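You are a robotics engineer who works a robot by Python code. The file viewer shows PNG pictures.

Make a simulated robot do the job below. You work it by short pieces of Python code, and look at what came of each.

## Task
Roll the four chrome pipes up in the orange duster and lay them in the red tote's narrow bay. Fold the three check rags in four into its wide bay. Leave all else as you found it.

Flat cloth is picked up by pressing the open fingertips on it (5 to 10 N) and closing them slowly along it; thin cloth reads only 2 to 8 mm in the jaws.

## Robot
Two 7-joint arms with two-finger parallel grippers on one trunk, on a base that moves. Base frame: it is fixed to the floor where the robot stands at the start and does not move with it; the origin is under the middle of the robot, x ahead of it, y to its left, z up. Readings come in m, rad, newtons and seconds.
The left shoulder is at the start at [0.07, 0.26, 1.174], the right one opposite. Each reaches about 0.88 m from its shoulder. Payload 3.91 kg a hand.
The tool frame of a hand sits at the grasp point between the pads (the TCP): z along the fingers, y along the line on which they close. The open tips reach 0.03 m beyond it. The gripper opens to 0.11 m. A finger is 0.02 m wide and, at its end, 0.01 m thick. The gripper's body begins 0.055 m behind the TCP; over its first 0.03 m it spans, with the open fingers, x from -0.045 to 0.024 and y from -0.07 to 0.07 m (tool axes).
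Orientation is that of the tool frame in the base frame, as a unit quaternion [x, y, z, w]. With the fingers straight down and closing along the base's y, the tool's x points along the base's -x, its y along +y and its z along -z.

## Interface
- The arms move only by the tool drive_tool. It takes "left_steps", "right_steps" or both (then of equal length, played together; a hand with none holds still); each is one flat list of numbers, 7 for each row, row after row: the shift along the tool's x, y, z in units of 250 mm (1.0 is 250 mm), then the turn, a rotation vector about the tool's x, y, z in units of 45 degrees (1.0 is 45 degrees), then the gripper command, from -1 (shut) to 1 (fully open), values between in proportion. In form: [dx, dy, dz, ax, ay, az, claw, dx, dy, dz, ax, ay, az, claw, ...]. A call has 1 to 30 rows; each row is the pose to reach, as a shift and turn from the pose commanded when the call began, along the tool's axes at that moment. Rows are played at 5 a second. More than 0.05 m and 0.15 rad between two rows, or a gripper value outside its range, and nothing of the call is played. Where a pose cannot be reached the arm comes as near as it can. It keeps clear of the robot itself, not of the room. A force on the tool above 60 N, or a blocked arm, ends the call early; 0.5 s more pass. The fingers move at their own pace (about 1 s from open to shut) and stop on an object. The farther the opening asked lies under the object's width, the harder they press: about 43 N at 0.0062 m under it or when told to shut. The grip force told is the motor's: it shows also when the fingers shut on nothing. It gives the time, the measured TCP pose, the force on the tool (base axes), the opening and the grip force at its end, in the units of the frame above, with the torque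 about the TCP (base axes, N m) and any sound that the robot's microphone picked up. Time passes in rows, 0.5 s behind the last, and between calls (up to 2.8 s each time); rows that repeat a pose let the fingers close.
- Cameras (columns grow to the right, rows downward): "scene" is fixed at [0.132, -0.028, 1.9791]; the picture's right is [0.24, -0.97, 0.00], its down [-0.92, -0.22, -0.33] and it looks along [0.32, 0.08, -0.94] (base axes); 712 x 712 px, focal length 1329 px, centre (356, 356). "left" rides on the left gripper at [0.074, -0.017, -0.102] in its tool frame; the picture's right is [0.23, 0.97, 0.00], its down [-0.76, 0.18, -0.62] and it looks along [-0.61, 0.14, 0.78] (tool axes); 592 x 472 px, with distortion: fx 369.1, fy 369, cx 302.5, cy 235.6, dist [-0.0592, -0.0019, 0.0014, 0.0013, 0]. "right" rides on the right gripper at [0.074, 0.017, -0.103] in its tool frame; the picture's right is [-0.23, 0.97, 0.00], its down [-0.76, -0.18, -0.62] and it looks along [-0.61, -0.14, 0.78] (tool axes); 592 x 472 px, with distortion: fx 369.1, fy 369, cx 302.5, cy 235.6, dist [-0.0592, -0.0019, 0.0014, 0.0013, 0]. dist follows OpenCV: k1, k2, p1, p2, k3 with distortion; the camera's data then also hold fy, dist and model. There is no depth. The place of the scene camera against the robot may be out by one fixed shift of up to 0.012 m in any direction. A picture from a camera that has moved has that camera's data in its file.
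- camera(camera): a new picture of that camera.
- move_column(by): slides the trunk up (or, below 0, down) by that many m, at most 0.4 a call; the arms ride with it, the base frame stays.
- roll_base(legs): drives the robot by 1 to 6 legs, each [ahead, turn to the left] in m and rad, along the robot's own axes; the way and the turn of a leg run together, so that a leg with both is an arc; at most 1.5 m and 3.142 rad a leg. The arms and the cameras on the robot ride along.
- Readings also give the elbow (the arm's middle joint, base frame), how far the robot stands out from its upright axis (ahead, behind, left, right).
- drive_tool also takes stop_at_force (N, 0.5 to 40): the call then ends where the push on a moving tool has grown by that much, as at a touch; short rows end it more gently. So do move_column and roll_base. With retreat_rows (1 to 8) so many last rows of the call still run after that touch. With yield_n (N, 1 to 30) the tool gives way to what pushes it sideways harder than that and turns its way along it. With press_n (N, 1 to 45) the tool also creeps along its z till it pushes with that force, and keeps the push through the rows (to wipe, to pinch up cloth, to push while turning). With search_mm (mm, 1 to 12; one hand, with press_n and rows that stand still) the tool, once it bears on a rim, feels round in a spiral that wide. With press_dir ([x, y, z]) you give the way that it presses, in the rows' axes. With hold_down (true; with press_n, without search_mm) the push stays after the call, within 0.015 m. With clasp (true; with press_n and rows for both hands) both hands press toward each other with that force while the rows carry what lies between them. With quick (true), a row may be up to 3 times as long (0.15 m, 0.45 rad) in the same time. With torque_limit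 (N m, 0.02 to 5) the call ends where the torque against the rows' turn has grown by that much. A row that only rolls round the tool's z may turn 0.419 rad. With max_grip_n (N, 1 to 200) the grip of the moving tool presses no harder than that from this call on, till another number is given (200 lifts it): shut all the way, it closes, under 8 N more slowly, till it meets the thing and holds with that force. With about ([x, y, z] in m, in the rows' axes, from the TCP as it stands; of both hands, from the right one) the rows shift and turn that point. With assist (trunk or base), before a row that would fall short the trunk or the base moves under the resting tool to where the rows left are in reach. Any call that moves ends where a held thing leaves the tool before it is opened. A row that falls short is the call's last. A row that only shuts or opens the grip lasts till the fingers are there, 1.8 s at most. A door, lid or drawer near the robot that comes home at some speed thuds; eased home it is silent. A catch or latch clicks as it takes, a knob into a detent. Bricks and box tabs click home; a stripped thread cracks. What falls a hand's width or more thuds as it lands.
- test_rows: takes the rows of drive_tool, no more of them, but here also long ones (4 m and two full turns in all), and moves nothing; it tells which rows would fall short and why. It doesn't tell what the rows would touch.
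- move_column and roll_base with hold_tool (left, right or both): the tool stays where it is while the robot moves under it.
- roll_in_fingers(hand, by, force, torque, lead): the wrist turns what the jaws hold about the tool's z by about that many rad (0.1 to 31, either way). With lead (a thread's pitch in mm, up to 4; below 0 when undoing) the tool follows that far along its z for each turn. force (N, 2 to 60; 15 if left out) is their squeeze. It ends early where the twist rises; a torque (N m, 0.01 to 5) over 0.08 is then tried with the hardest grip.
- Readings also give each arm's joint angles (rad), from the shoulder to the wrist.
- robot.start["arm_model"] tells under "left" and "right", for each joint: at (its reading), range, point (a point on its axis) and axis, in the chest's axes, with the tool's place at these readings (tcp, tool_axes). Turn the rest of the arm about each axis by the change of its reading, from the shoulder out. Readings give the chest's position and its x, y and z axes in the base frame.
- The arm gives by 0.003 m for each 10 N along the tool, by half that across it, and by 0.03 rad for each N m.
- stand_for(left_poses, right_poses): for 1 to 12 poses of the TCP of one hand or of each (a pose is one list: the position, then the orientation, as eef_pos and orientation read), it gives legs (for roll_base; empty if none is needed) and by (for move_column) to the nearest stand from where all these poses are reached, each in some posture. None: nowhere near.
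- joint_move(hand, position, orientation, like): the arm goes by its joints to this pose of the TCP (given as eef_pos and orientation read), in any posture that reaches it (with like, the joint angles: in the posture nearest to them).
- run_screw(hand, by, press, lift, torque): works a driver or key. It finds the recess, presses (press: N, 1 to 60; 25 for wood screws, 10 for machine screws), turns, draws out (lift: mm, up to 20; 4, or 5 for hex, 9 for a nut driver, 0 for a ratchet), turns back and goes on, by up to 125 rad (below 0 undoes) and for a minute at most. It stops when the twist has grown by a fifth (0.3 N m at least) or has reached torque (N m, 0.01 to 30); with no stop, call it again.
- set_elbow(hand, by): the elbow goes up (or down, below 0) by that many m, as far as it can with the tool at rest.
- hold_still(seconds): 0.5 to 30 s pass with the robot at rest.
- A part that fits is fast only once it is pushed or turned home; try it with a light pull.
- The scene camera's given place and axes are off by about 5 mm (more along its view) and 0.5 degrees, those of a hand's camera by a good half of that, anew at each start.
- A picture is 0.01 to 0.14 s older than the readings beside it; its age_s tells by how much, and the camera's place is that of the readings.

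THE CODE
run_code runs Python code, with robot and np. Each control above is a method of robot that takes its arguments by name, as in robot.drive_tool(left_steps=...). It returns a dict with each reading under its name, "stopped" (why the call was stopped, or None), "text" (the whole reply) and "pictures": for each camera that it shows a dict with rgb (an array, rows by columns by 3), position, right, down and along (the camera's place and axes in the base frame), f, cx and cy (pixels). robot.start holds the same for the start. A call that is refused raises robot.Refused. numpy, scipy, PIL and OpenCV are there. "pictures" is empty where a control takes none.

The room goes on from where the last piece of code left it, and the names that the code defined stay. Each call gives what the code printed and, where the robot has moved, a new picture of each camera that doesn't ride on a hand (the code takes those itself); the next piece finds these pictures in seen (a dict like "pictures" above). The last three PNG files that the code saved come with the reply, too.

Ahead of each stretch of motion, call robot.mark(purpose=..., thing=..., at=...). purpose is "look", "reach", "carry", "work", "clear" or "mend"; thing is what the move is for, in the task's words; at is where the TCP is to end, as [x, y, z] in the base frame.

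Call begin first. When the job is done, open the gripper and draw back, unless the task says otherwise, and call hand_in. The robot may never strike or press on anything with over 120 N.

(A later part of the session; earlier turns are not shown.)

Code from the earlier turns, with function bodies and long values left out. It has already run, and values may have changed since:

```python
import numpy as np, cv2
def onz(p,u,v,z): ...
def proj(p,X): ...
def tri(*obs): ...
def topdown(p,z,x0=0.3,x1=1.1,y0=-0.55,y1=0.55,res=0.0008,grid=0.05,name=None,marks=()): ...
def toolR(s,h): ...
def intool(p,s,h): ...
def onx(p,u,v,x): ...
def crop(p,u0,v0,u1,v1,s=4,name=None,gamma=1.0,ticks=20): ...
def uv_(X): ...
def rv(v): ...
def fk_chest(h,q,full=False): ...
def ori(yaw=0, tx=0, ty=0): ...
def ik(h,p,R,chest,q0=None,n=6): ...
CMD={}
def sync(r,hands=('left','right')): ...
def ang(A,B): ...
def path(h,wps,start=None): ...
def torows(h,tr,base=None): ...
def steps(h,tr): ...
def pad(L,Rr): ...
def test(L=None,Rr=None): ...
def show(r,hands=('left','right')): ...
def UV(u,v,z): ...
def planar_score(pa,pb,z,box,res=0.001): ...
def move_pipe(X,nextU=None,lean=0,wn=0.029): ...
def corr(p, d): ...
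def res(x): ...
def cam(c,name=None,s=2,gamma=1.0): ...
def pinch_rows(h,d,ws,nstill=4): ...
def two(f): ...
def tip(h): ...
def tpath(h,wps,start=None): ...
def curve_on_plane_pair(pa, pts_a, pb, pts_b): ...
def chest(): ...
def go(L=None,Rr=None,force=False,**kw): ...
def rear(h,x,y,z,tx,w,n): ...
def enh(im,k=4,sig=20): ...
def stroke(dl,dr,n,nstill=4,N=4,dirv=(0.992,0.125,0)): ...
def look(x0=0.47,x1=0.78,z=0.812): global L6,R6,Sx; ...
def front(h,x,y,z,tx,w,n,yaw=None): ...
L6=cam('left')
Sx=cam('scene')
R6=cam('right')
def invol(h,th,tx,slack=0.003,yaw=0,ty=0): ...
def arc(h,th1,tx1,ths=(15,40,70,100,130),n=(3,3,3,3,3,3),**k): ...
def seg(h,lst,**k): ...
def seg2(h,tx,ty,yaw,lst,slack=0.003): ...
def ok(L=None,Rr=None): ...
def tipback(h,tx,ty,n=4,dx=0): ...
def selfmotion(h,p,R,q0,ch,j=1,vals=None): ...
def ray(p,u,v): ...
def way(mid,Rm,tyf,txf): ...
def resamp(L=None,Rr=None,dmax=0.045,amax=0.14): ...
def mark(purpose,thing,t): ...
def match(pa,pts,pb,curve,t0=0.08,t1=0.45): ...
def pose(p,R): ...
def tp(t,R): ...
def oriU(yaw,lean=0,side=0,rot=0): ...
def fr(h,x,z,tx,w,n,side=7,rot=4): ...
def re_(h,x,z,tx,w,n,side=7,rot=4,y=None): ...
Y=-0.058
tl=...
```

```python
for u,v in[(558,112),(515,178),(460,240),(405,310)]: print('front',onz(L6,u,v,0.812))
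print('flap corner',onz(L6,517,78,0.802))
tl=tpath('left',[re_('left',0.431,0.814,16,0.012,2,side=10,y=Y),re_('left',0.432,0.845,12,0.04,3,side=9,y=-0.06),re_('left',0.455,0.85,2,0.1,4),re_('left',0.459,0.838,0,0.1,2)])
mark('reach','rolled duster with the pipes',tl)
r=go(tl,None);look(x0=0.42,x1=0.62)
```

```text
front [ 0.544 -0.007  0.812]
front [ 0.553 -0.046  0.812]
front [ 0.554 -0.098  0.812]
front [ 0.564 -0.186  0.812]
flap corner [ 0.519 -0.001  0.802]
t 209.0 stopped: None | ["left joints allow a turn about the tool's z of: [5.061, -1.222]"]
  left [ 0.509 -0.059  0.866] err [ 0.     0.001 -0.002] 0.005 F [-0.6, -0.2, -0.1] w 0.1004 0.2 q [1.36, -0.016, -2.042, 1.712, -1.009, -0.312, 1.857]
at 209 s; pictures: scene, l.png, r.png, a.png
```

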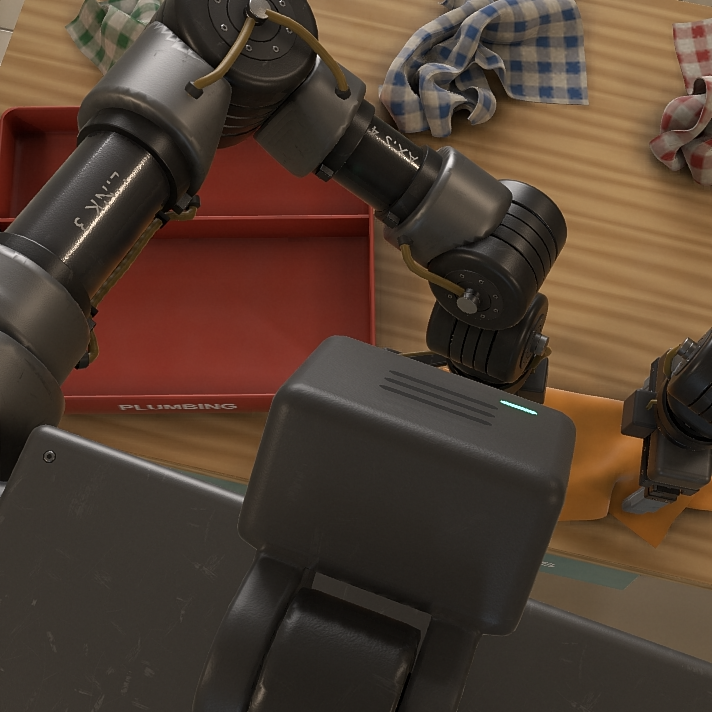

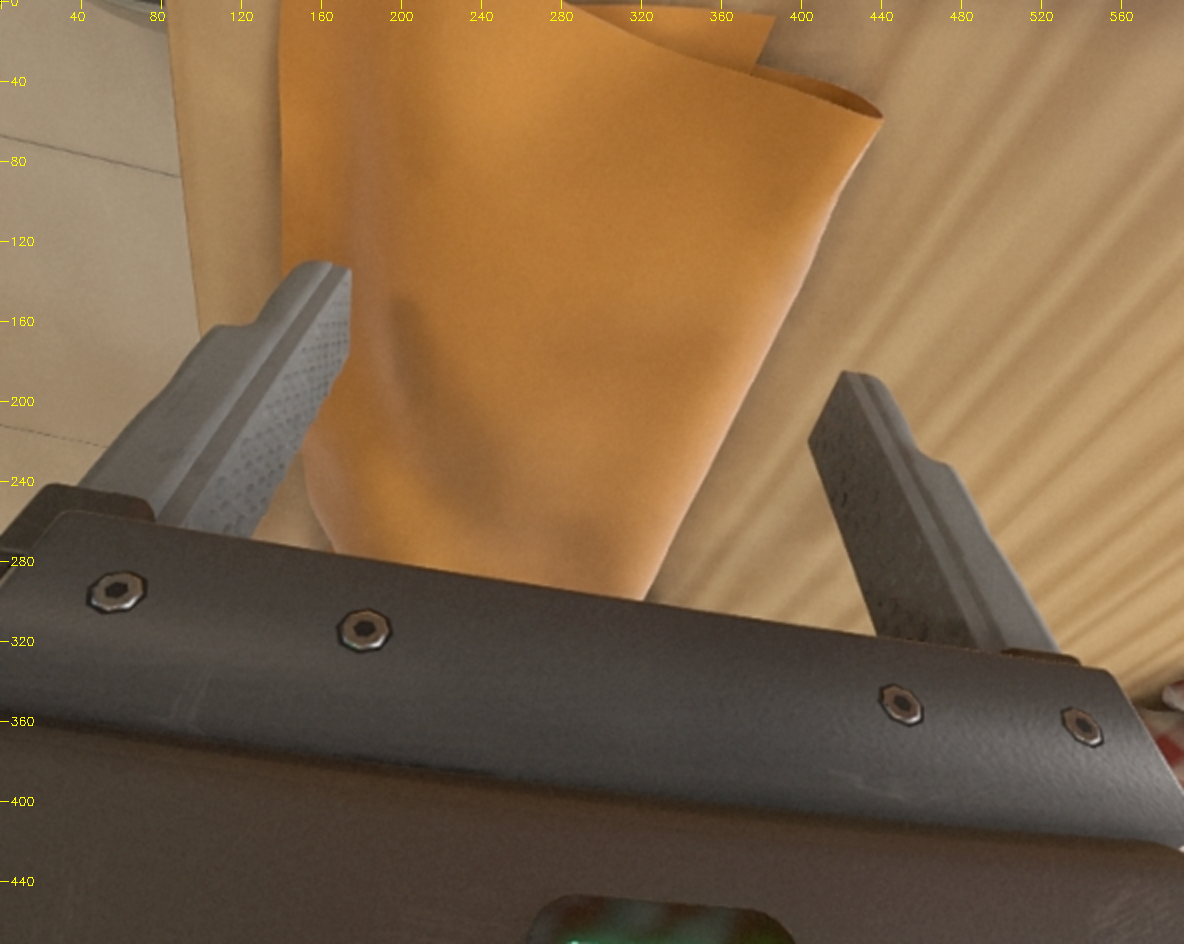

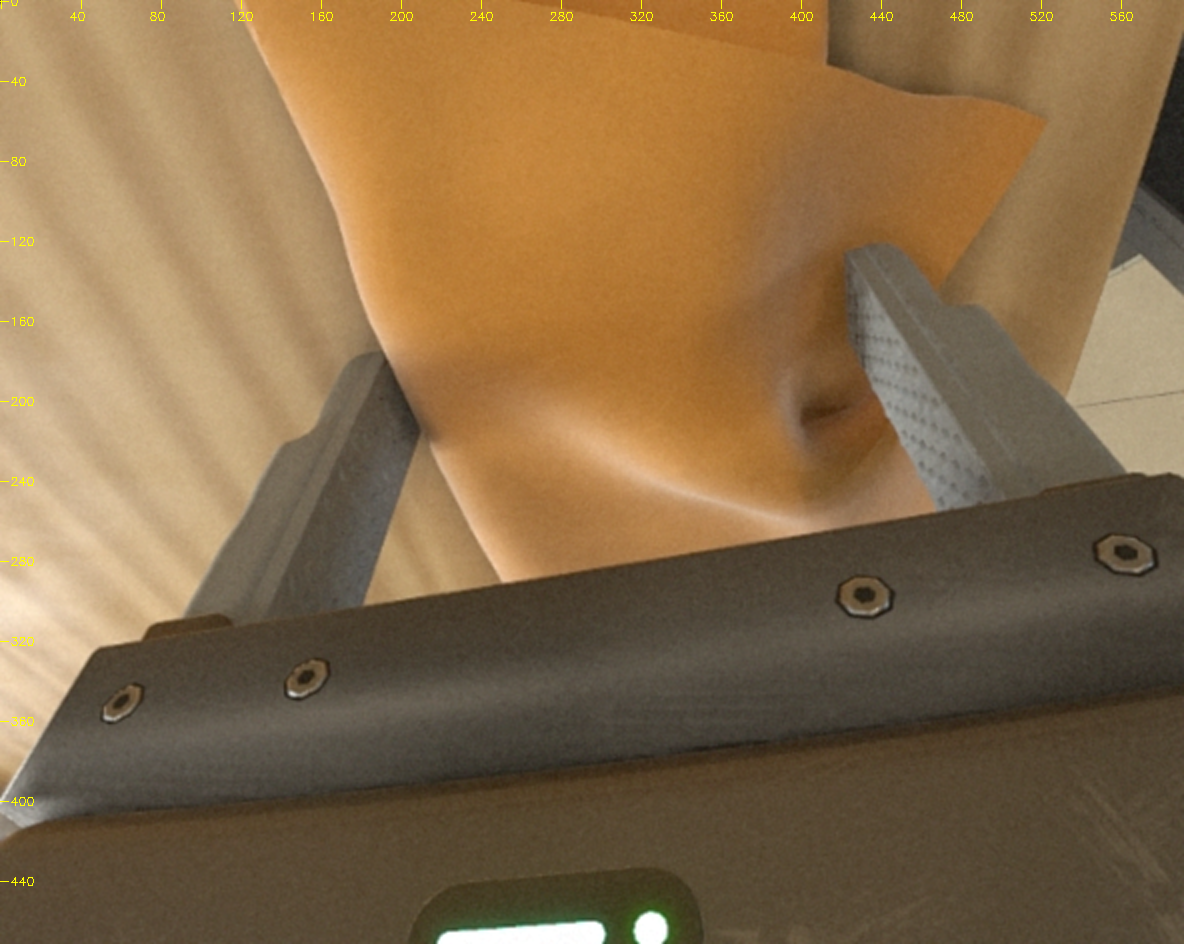

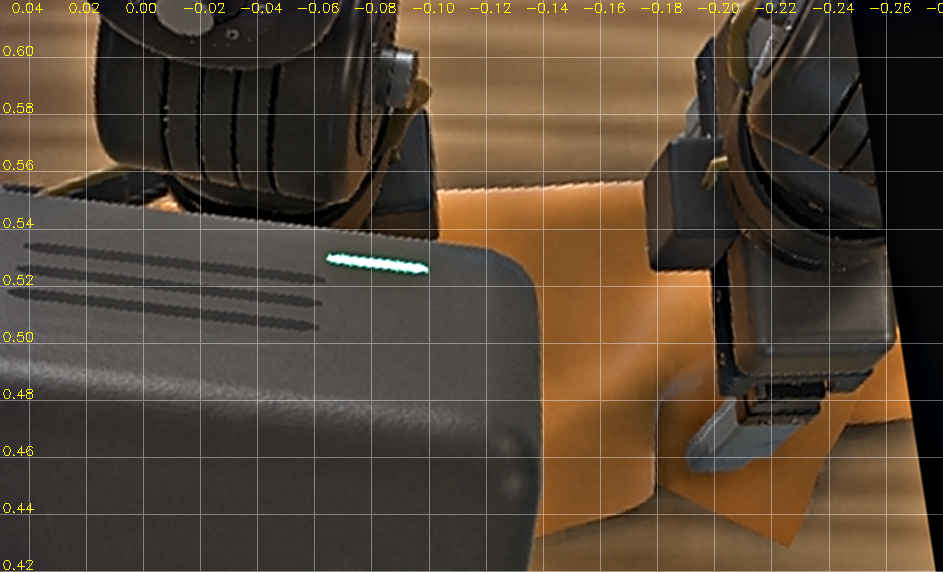

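```python
RGL=oriU(90,0,-7,4);RGR=oriU(-90,0,7,4)
tl=tpath('left',[((0.5075,-0.0635,0.812),RGL,0.1,3),((0.5075,-0.0635,0.8050),RGL,0.1,2)])
tr_=tpath('right',[(tip('right'),RGR,0.091,3),((0.5155,-0.1985,0.8040),RGR,0.091,2)])
mark('reach','rolled duster with the pipes',tl)
r=go(tl,tr_)
tl=[(CMD['left'][0],RGL,w) for w in(0.092,0.084,0.076,0.03,0.0)];tr_=[(CMD['right'][0],RGR,w) for w in(0.088,0.083,0.076,0.03,0.0)]
r=go(tl,tr_,max_grip_n=14);look(x0=0.42,x1=0.62)
```

```text
t 210.4 stopped: None | ["left joints allow a turn about the tool's z of: [5.061, -1.396]", "right joints allow a turn about the tool's z of: [2.094, -4.189]"]
  left [ 0.507 -0.059  0.833] err [-0.     0.001 -0.002] 0.005 F [-0.4, -0.3, 0.3] w 0.1004 0.0 q [1.292, -0.023, -2.073, 1.634, -0.963, -0.34, 1.785]
  right [ 0.516 -0.203  0.833] err [ 0.    -0.001 -0.001] 0.007 F [-0.3, 0.3, 0.2] w 0.0914 0.1 q [1.241, 0.449, -1.951, 1.787, -0.991, -0.339, 1.084]
t 217.2 stopped: None | ["left joints allow a turn about the tool's z of: [5.061, -1.396]", "right joints allow a turn about the tool's z of: [2.094, -4.189]"]
  left [ 0.507 -0.059  0.833] err [ 0.     0.    -0.002] 0.003 F [-0.9, 0.0, 0.3] w 0.0733 12.3 q [1.293, -0.024, -2.072, 1.63, -0.965, -0.335, 1.784]
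  right [ 0.516 -0.203  0.833] err [ 0.    -0.    -0.001] 0.008 F [-0.2, -0.1, 0.1] w 0.0734 12.4 q [1.241, 0.45, -1.95, 1.791, -0.99, -0.342, 1.082]
at 217 s; pictures: scene, l.png, r.png, a.png
```

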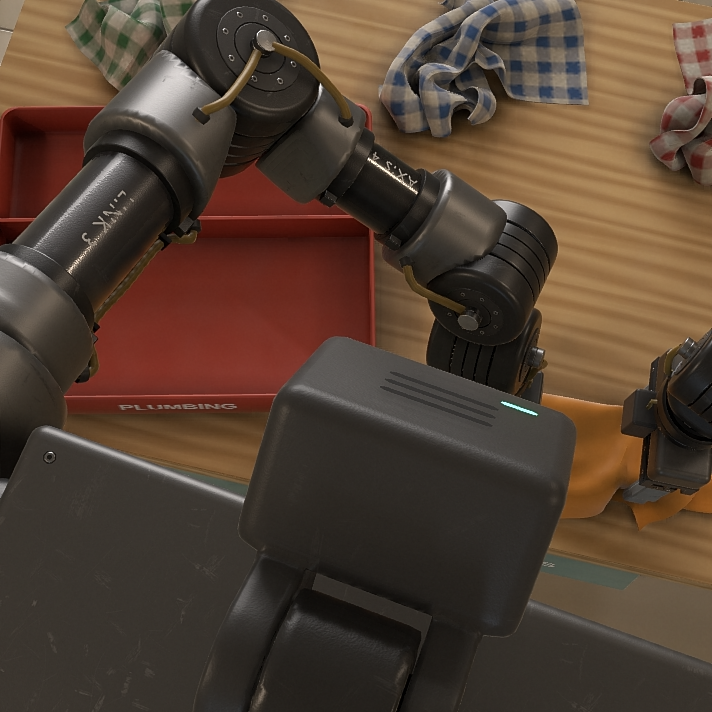

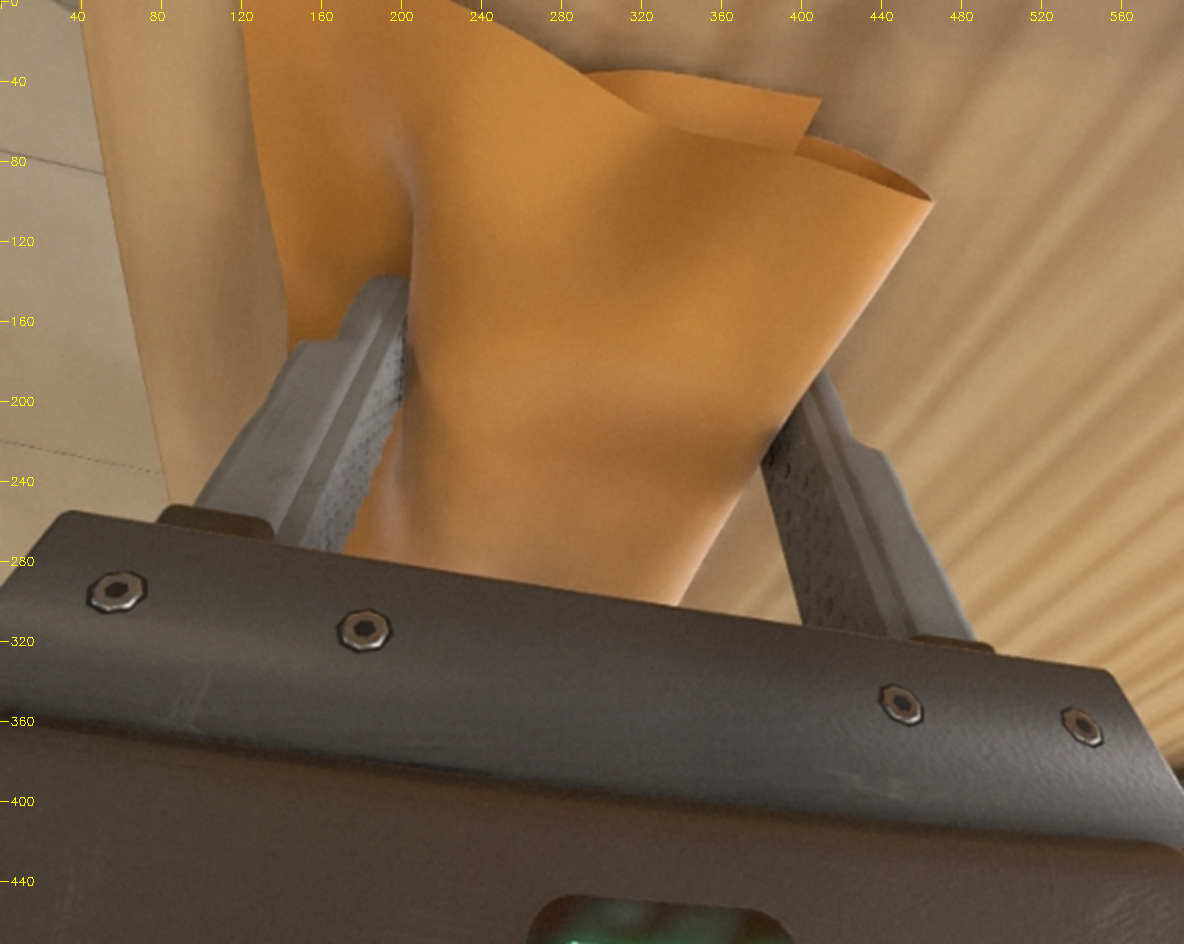

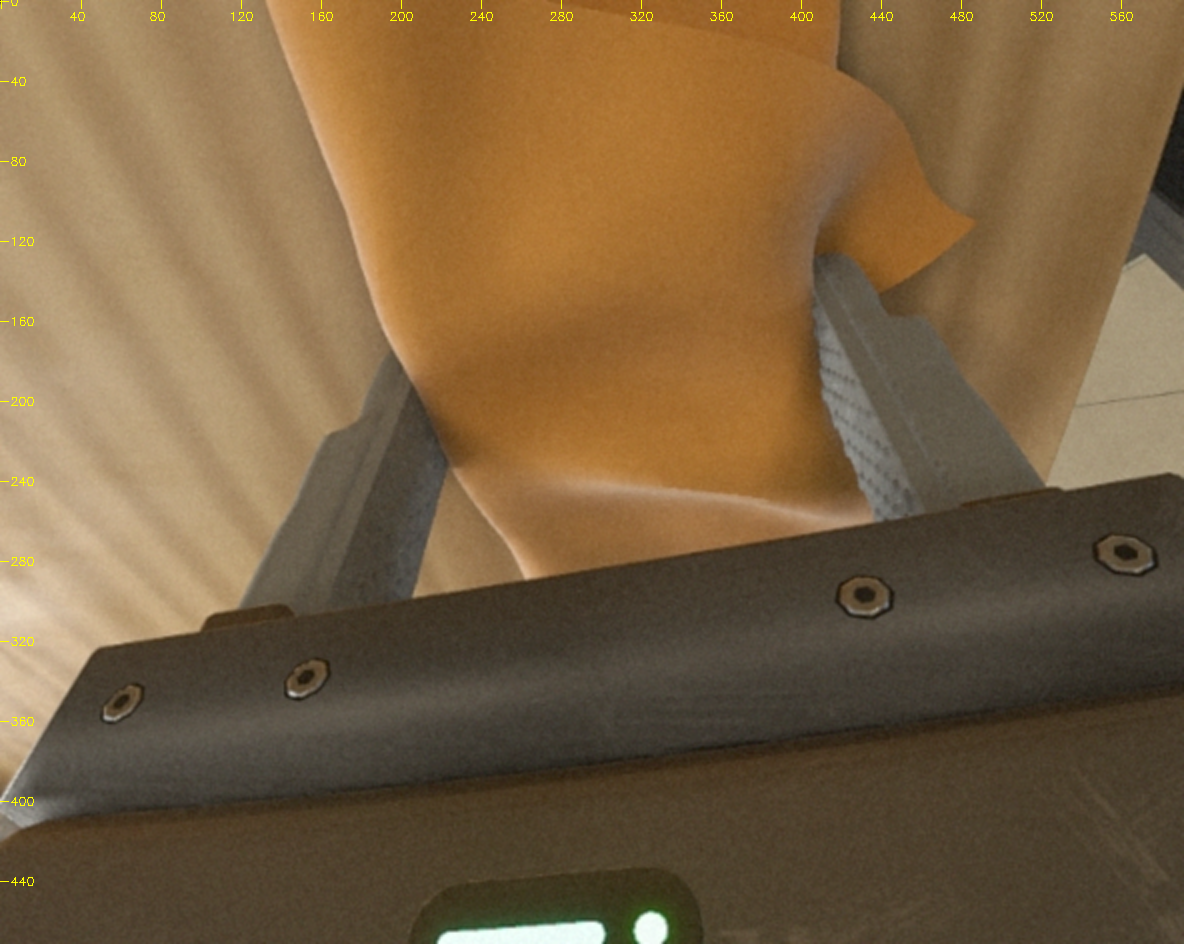

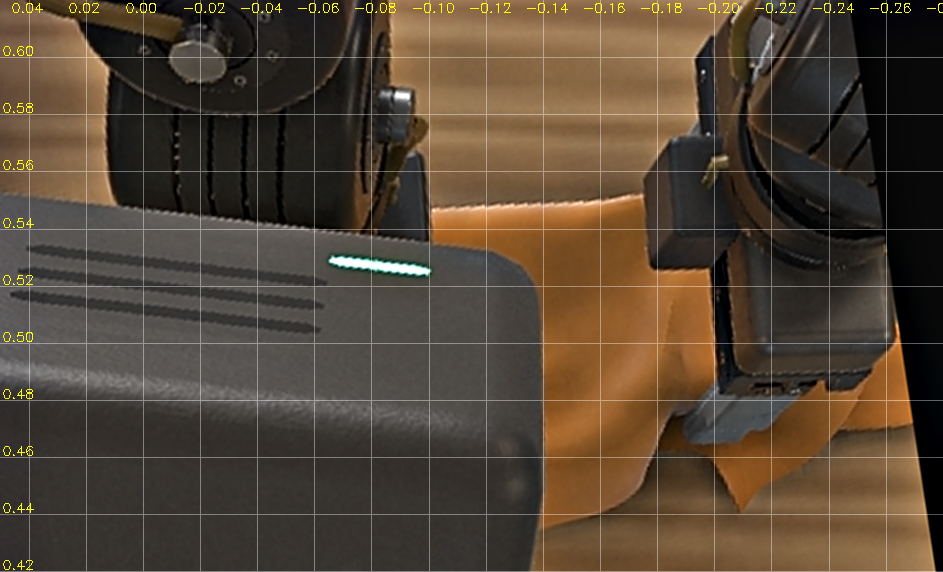

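```python
def shift(d,n,hands=('left','right')):
    return [path(h,[(CMD[h][0]+np.array(d),None,None,n)]) if h in hands else None for h in('left','right')]
tl,tr_=shift([0,0,0.03],5)
mark('carry','rolled duster with the pipes',tl)
r=go(tl,tr_);look(x0=0.42,x1=0.62,z=0.842)
```

```text
t 218.8 stopped: stopped in row 5 (left hand): the held thing left the tool; the commanded pose is now the measured one | ["left joints allow a turn about the tool's z of: [5.061, -1.222]", "right joints allow a turn about the tool's z of: [1.92, -4.363]", 'stopped in row 5 (left hand): the held thing left the tool; the commanded pose is now the measured one']
  left [ 0.508 -0.059  0.863] err [ 0.001  0.    -0.002] 0.004 F [-0.6, -0.2, -0.2] w 0.0598 0.1 q [1.354, -0.019, -2.047, 1.709, -1.004, -0.318, 1.852]
  right [ 0.516 -0.203  0.863] err [ 0.    -0.    -0.001] 0.007 F [-0.4, 0.5, -0.6] w 0.0592 0.0 q [1.306, 0.459, -1.95, 1.866, -1.028, -0.316, 1.155]
at 222 s; pictures: scene, l.png, r.png, a.png
```

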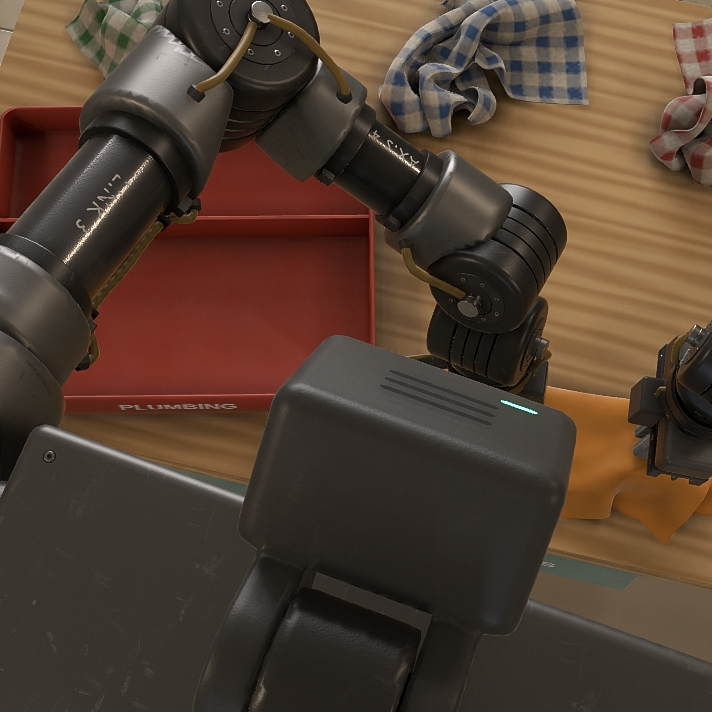

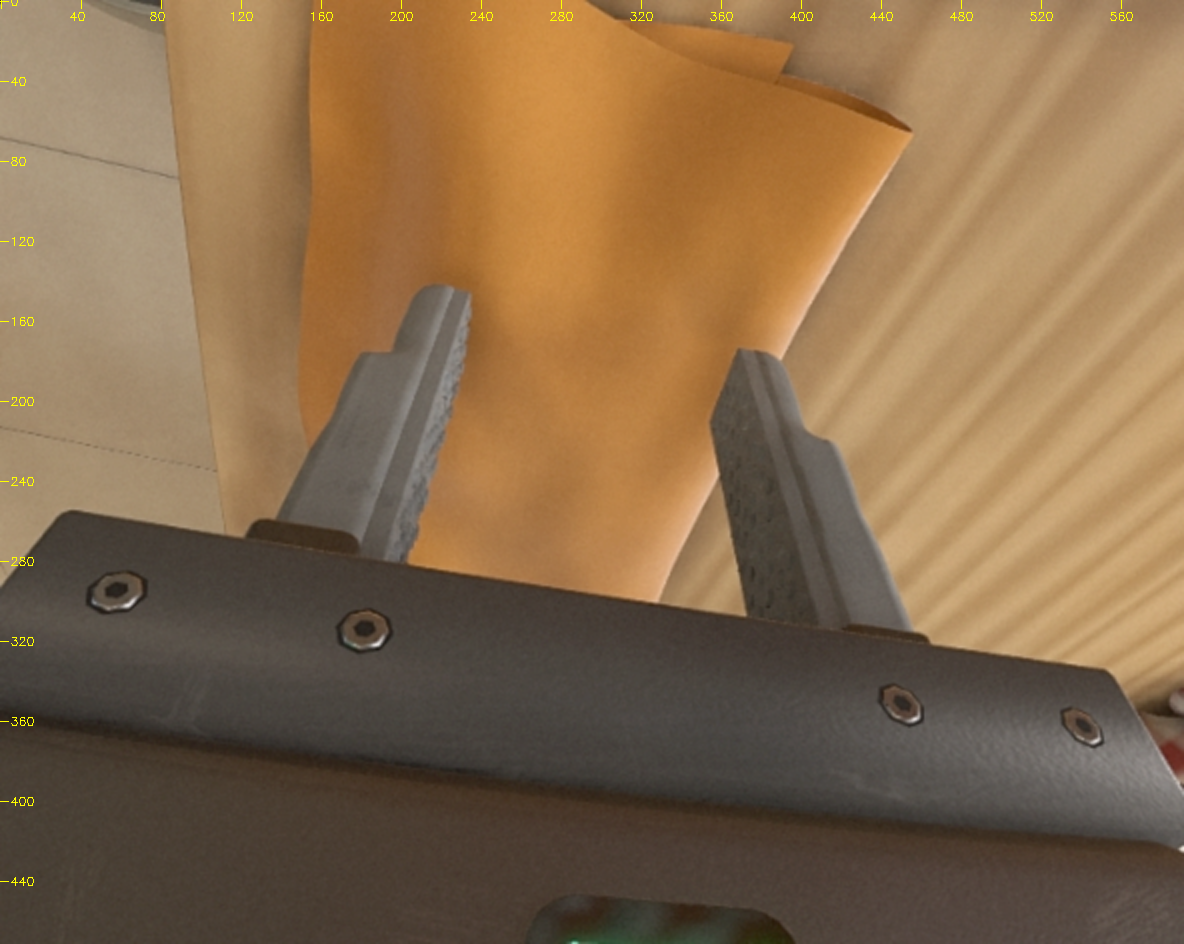

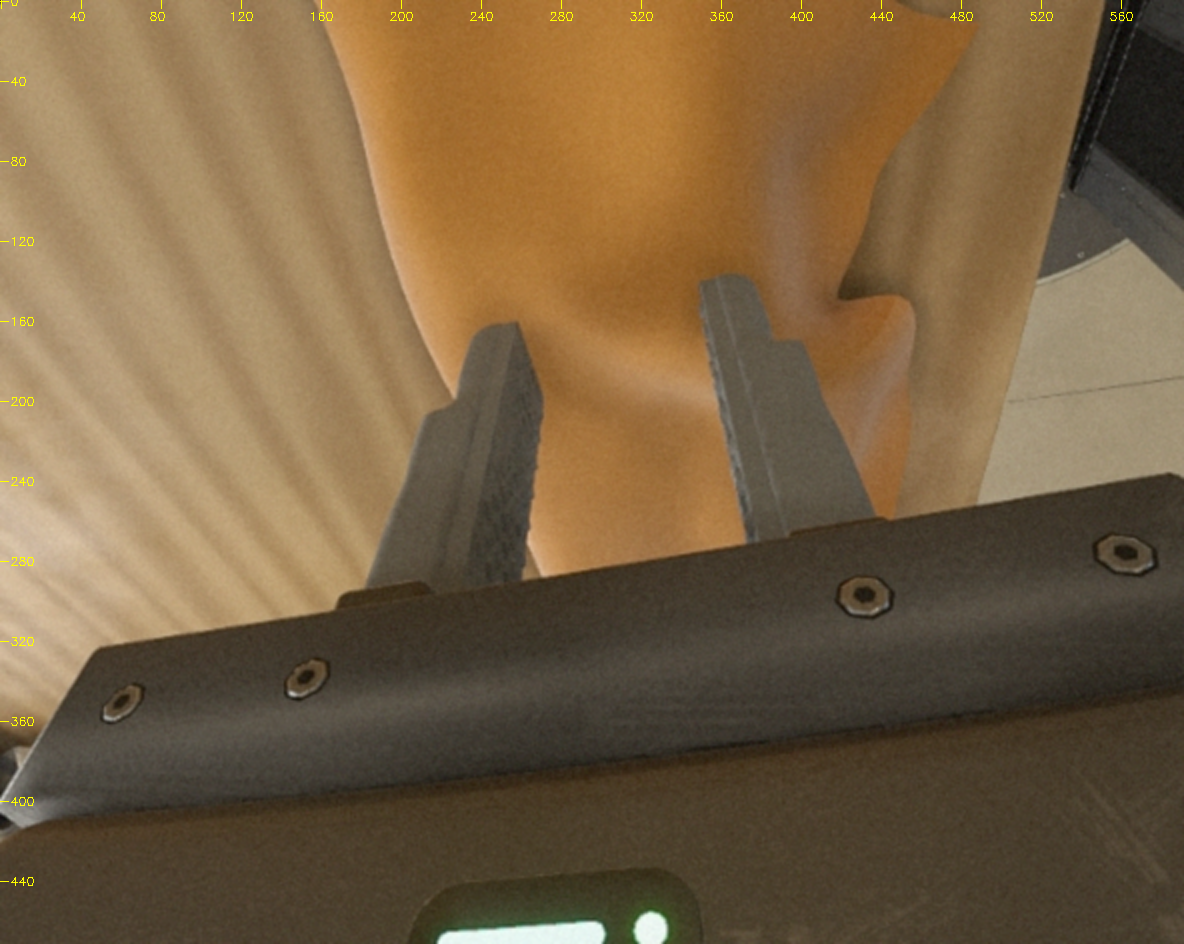

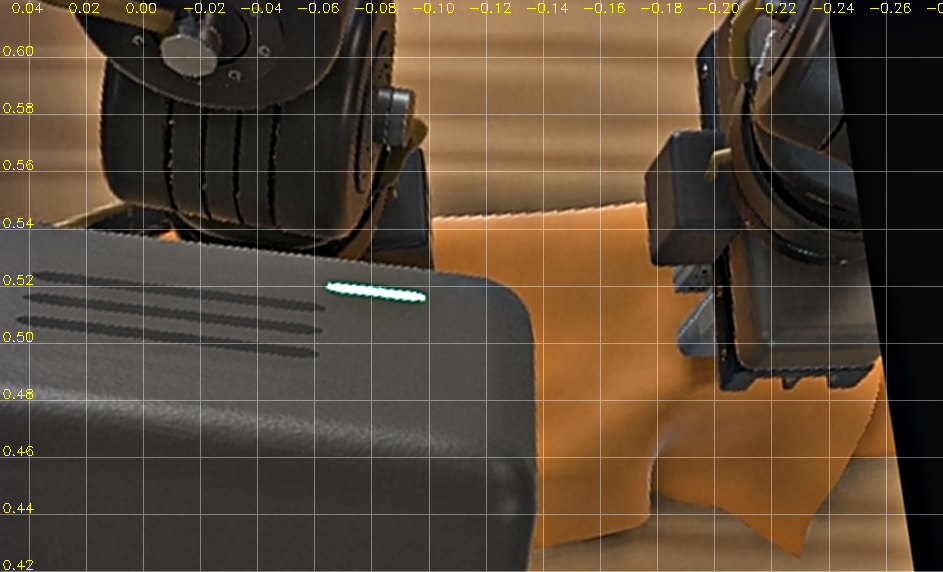

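```python
for h in('left','right'): CMD[h][2]=0.05
RGL=oriU(90,0,-5,4);RGR=oriU(-90,0,5,4)
tl=tpath('left',[((0.485,-0.0645,0.840),RGL,0.045,2),((0.475,-0.066,0.827),RGL,0.045,3)])
tr_=tpath('right',[((0.490,-0.2,0.840),RGR,0.045,2),((0.479,-0.201,0.826),RGR,0.045,3)])
mark('reach','rolled duster with the pipes',tl)
r=go(tl,tr_)
robot.mark(purpose='work',thing='rolled duster with the pipes',at=[0.533,-0.06,0.852])
r=stroke(0.058,0.060,10,nstill=4,N=4,dirv=(0.9976,0.07,0));look(x0=0.42,x1=0.62)
```

```text
t 223.8 stopped: None | ["left joints allow a turn about the tool's z of: [5.236, -1.222]", "right joints allow a turn about the tool's z of: [1.745, -4.363]"]
  left [ 0.475 -0.063  0.857] err [0.    0.001 0.   ] 0.006 F [-0.7, -0.1, -0.2] w 0.0443 0.0 q [1.321, -0.073, -2.053, 1.744, -1.065, -0.361, 1.951]
  right [ 0.479 -0.204  0.856] err [-0. -0. -0.] 0.005 F [0.0, 0.6, -0.3] w 0.0445 0.1 q [1.272, 0.454, -1.972, 1.969, -1.073, -0.424, 1.262]
t 227.1 stopped: None | ["left joints allow a turn about the tool's z of: [5.061, -1.396]", "right joints allow a turn about the tool's z of: [1.92, -4.363]"]
  left [ 0.533 -0.06   0.85 ] err [-0.    -0.001 -0.006] 0.009 F [-1.3, 0.4, 6.5] w 0.0445 0.0 q [1.332, -0.03, -2.042, 1.578, -1.014, -0.264, 1.758]
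  right [ 0.539 -0.199  0.851] err [-0.     0.001 -0.005] 0.003 F [-0.2, -0.2, 6.3] w 0.0446 0.4 q [1.286, 0.405, -1.934, 1.747, -1.056, -0.3, 1.114]
at 227 s; pictures: scene, l.png, r.png, a.png
```

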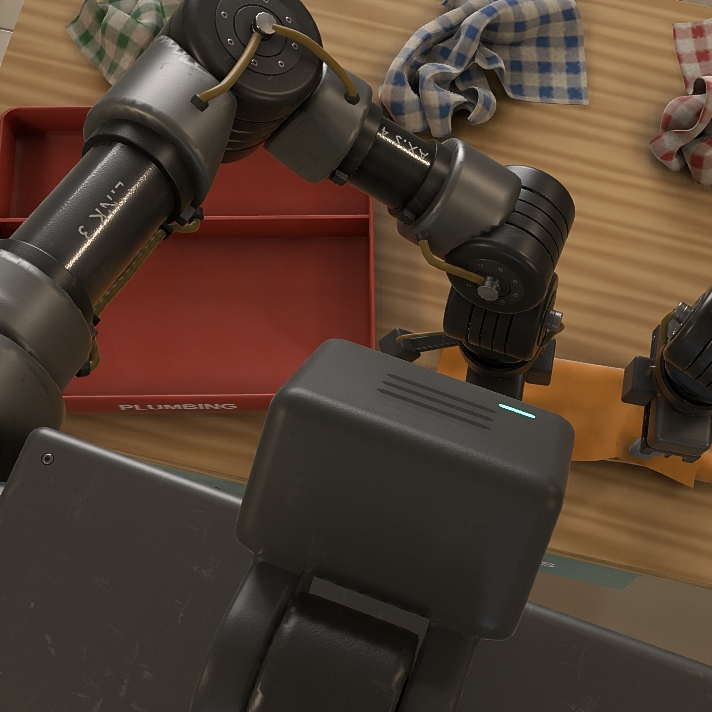

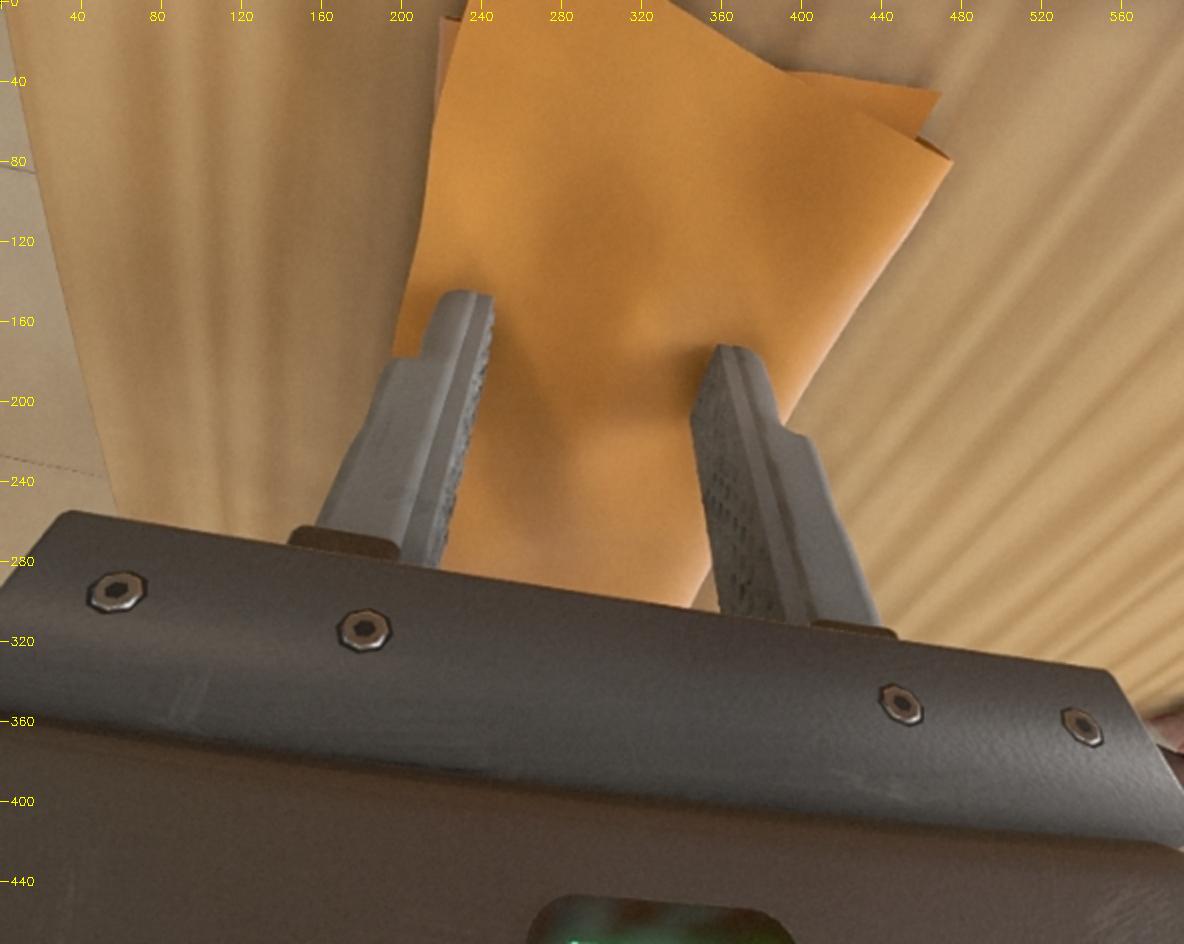

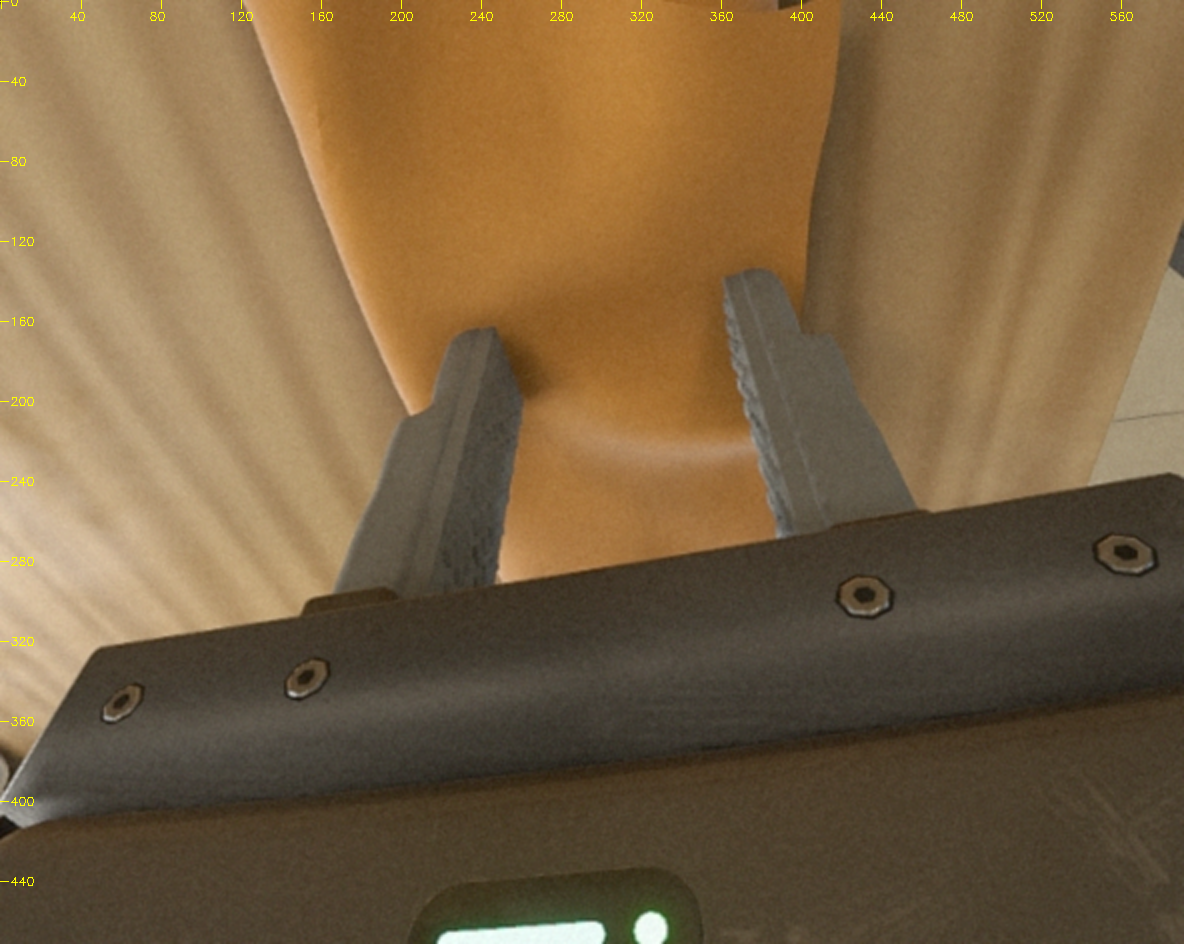

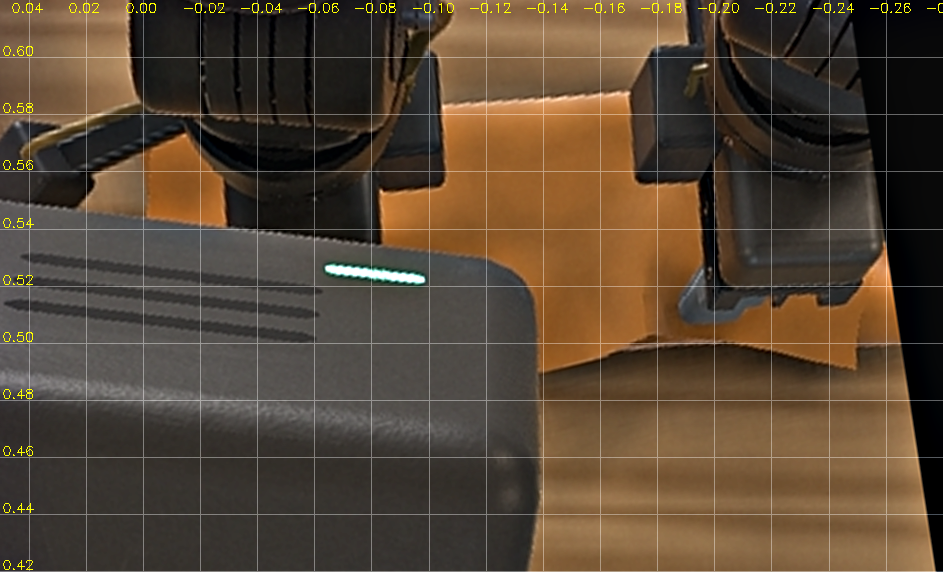

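```python
print('flap corner',onz(L6,470,47,0.802),'front',onz(L6,420,165,0.812),'tail edge',onz(L6,205,135,0.822),onz(R6,403,130,0.82),'front R',onz(R6,180,150,0.812))
ws=[0.038,0.032,0.026,0.020,0.014,0.008,0.0,0.0]
d=np.array([0.9976,0.07,0])*0.15
tl=pinch_rows('left',d,ws,nstill=1);tr_=pinch_rows('right',d,ws,nstill=1)
mark('reach','rolled duster with the pipes',tl)
r=go(tl,tr_,press_n=6,max_grip_n=35);look(x0=0.46,x1=0.66)
```

```text
flap corner [0.578 0.002 0.802] front [ 0.581 -0.045  0.812] tail edge [ 0.492 -0.052  0.822] [ 0.501 -0.207  0.82 ] front R [ 0.59  -0.209  0.812]
t 229.7 stopped: None | ["left joints allow a turn about the tool's z of: [5.061, -1.396]", "right joints allow a turn about the tool's z of: [1.92, -4.363]"]
  left [ 0.536 -0.06   0.85 ] err [-0.    -0.001 -0.   ] 0.004 F [-0.8, 0.1, 6.0] w 0.0025 42.9 q [1.332, -0.031, -2.04, 1.564, -1.018, -0.255, 1.751]
  right [ 0.542 -0.198  0.85 ] err [ 0.     0.001 -0.   ] 0.007 F [-0.7, -0.8, 7.8] w 0.0018 43.0 q [1.286, 0.398, -1.932, 1.733, -1.059, -0.298, 1.114]
at 230 s; pictures: scene, l.png, r.png, a.png
```

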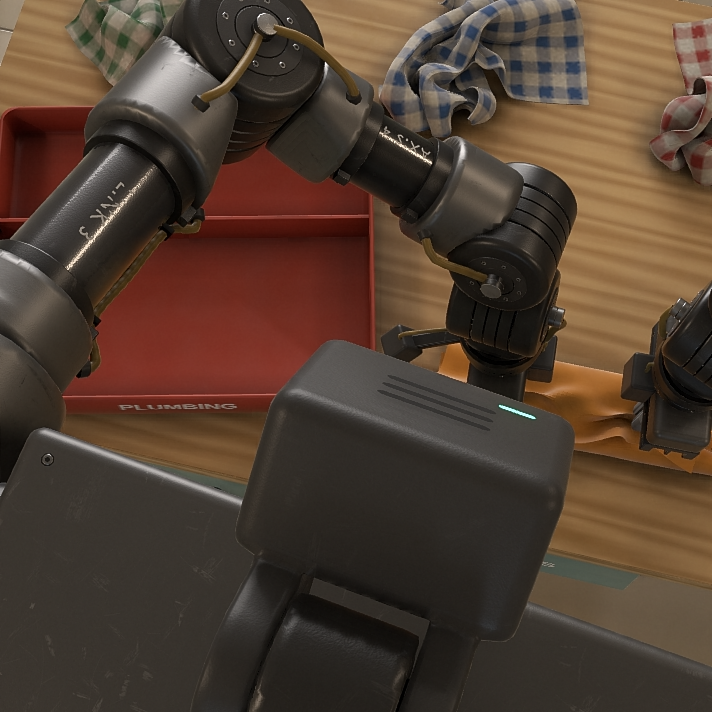

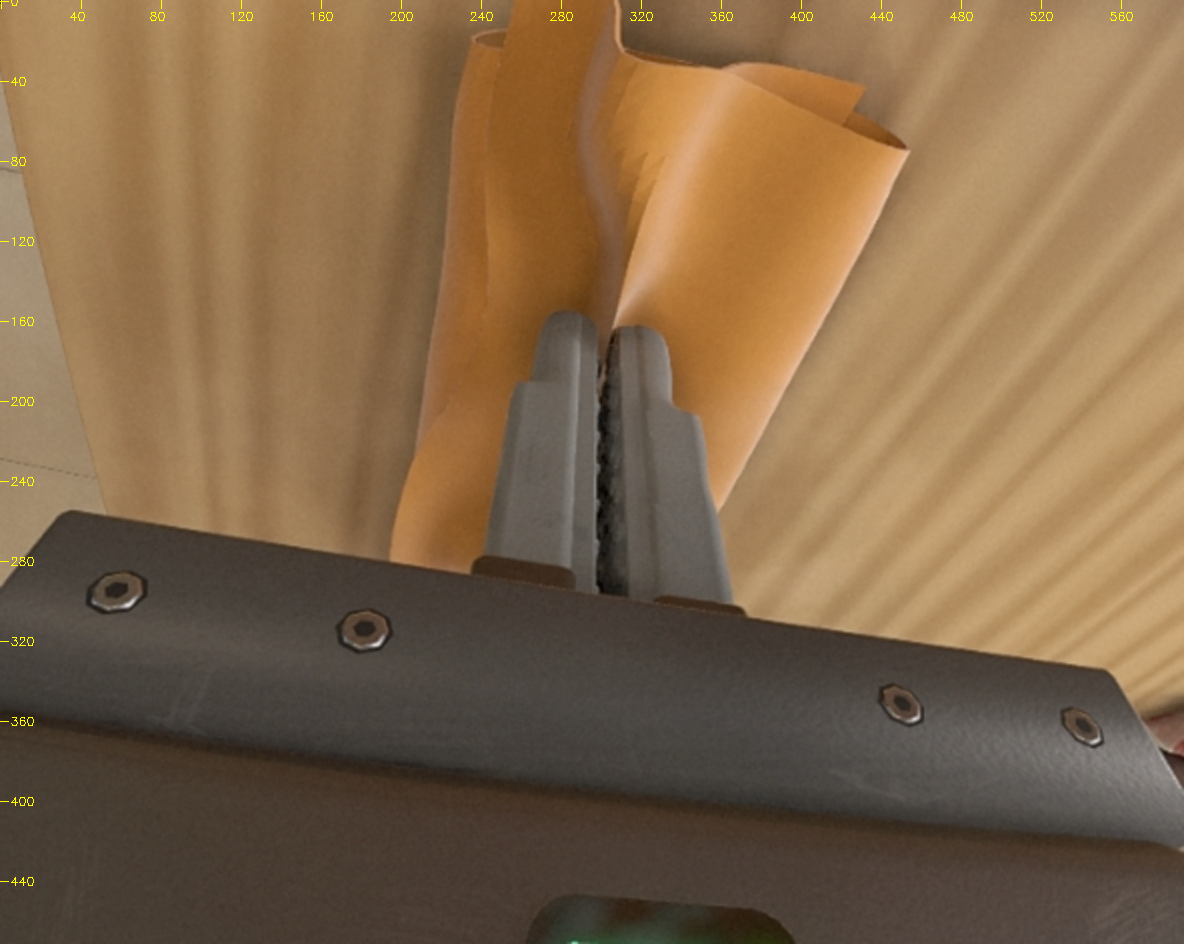

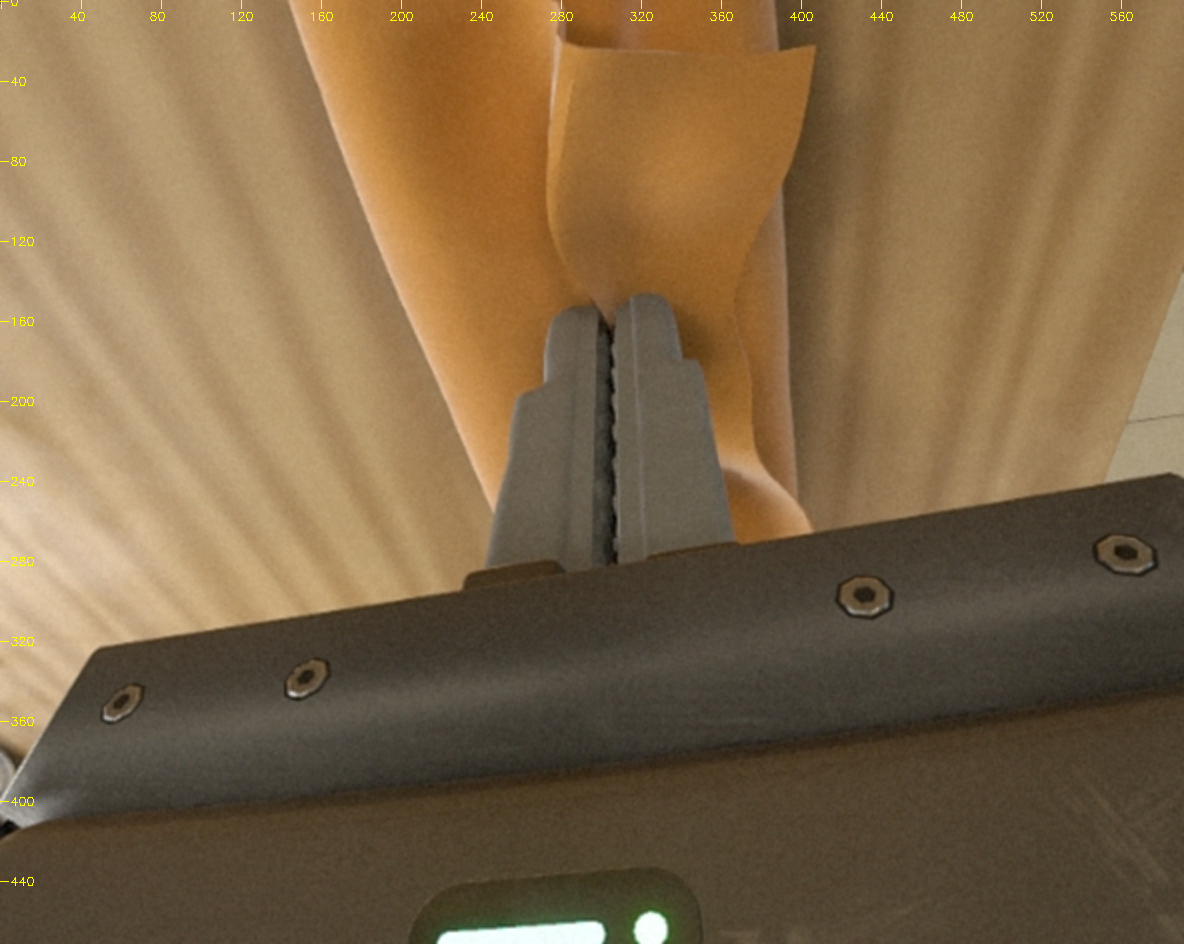

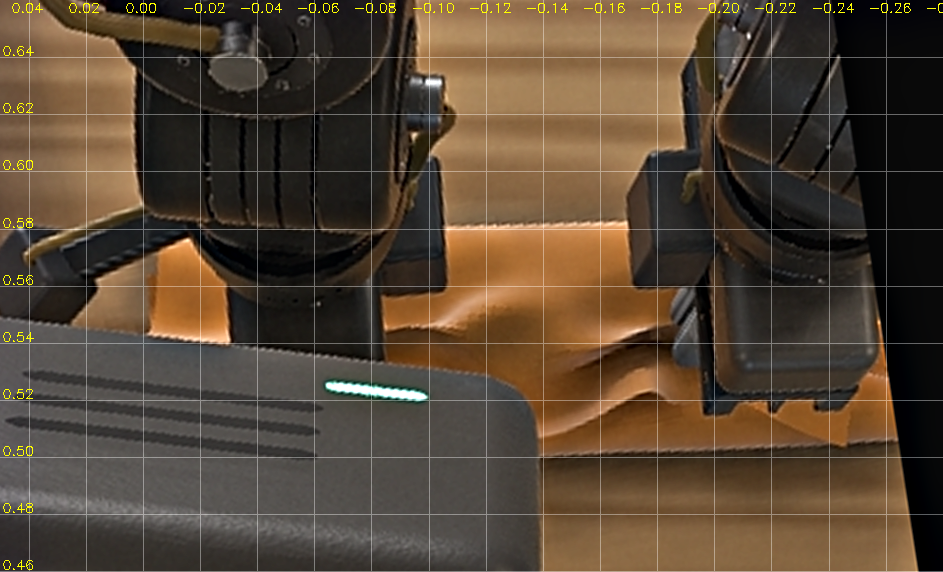

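```python
crop(L6,210,0,470,220,s=4,name='l.png',gamma=0.8);crop(R6,200,0,440,200,s=4,name='r.png',gamma=0.8)
crop(Sx,540,340,712,490,s=6,name='a.png',gamma=0.8)
```

```text
at 230 s; pictures: l.png, r.png, a.png
```

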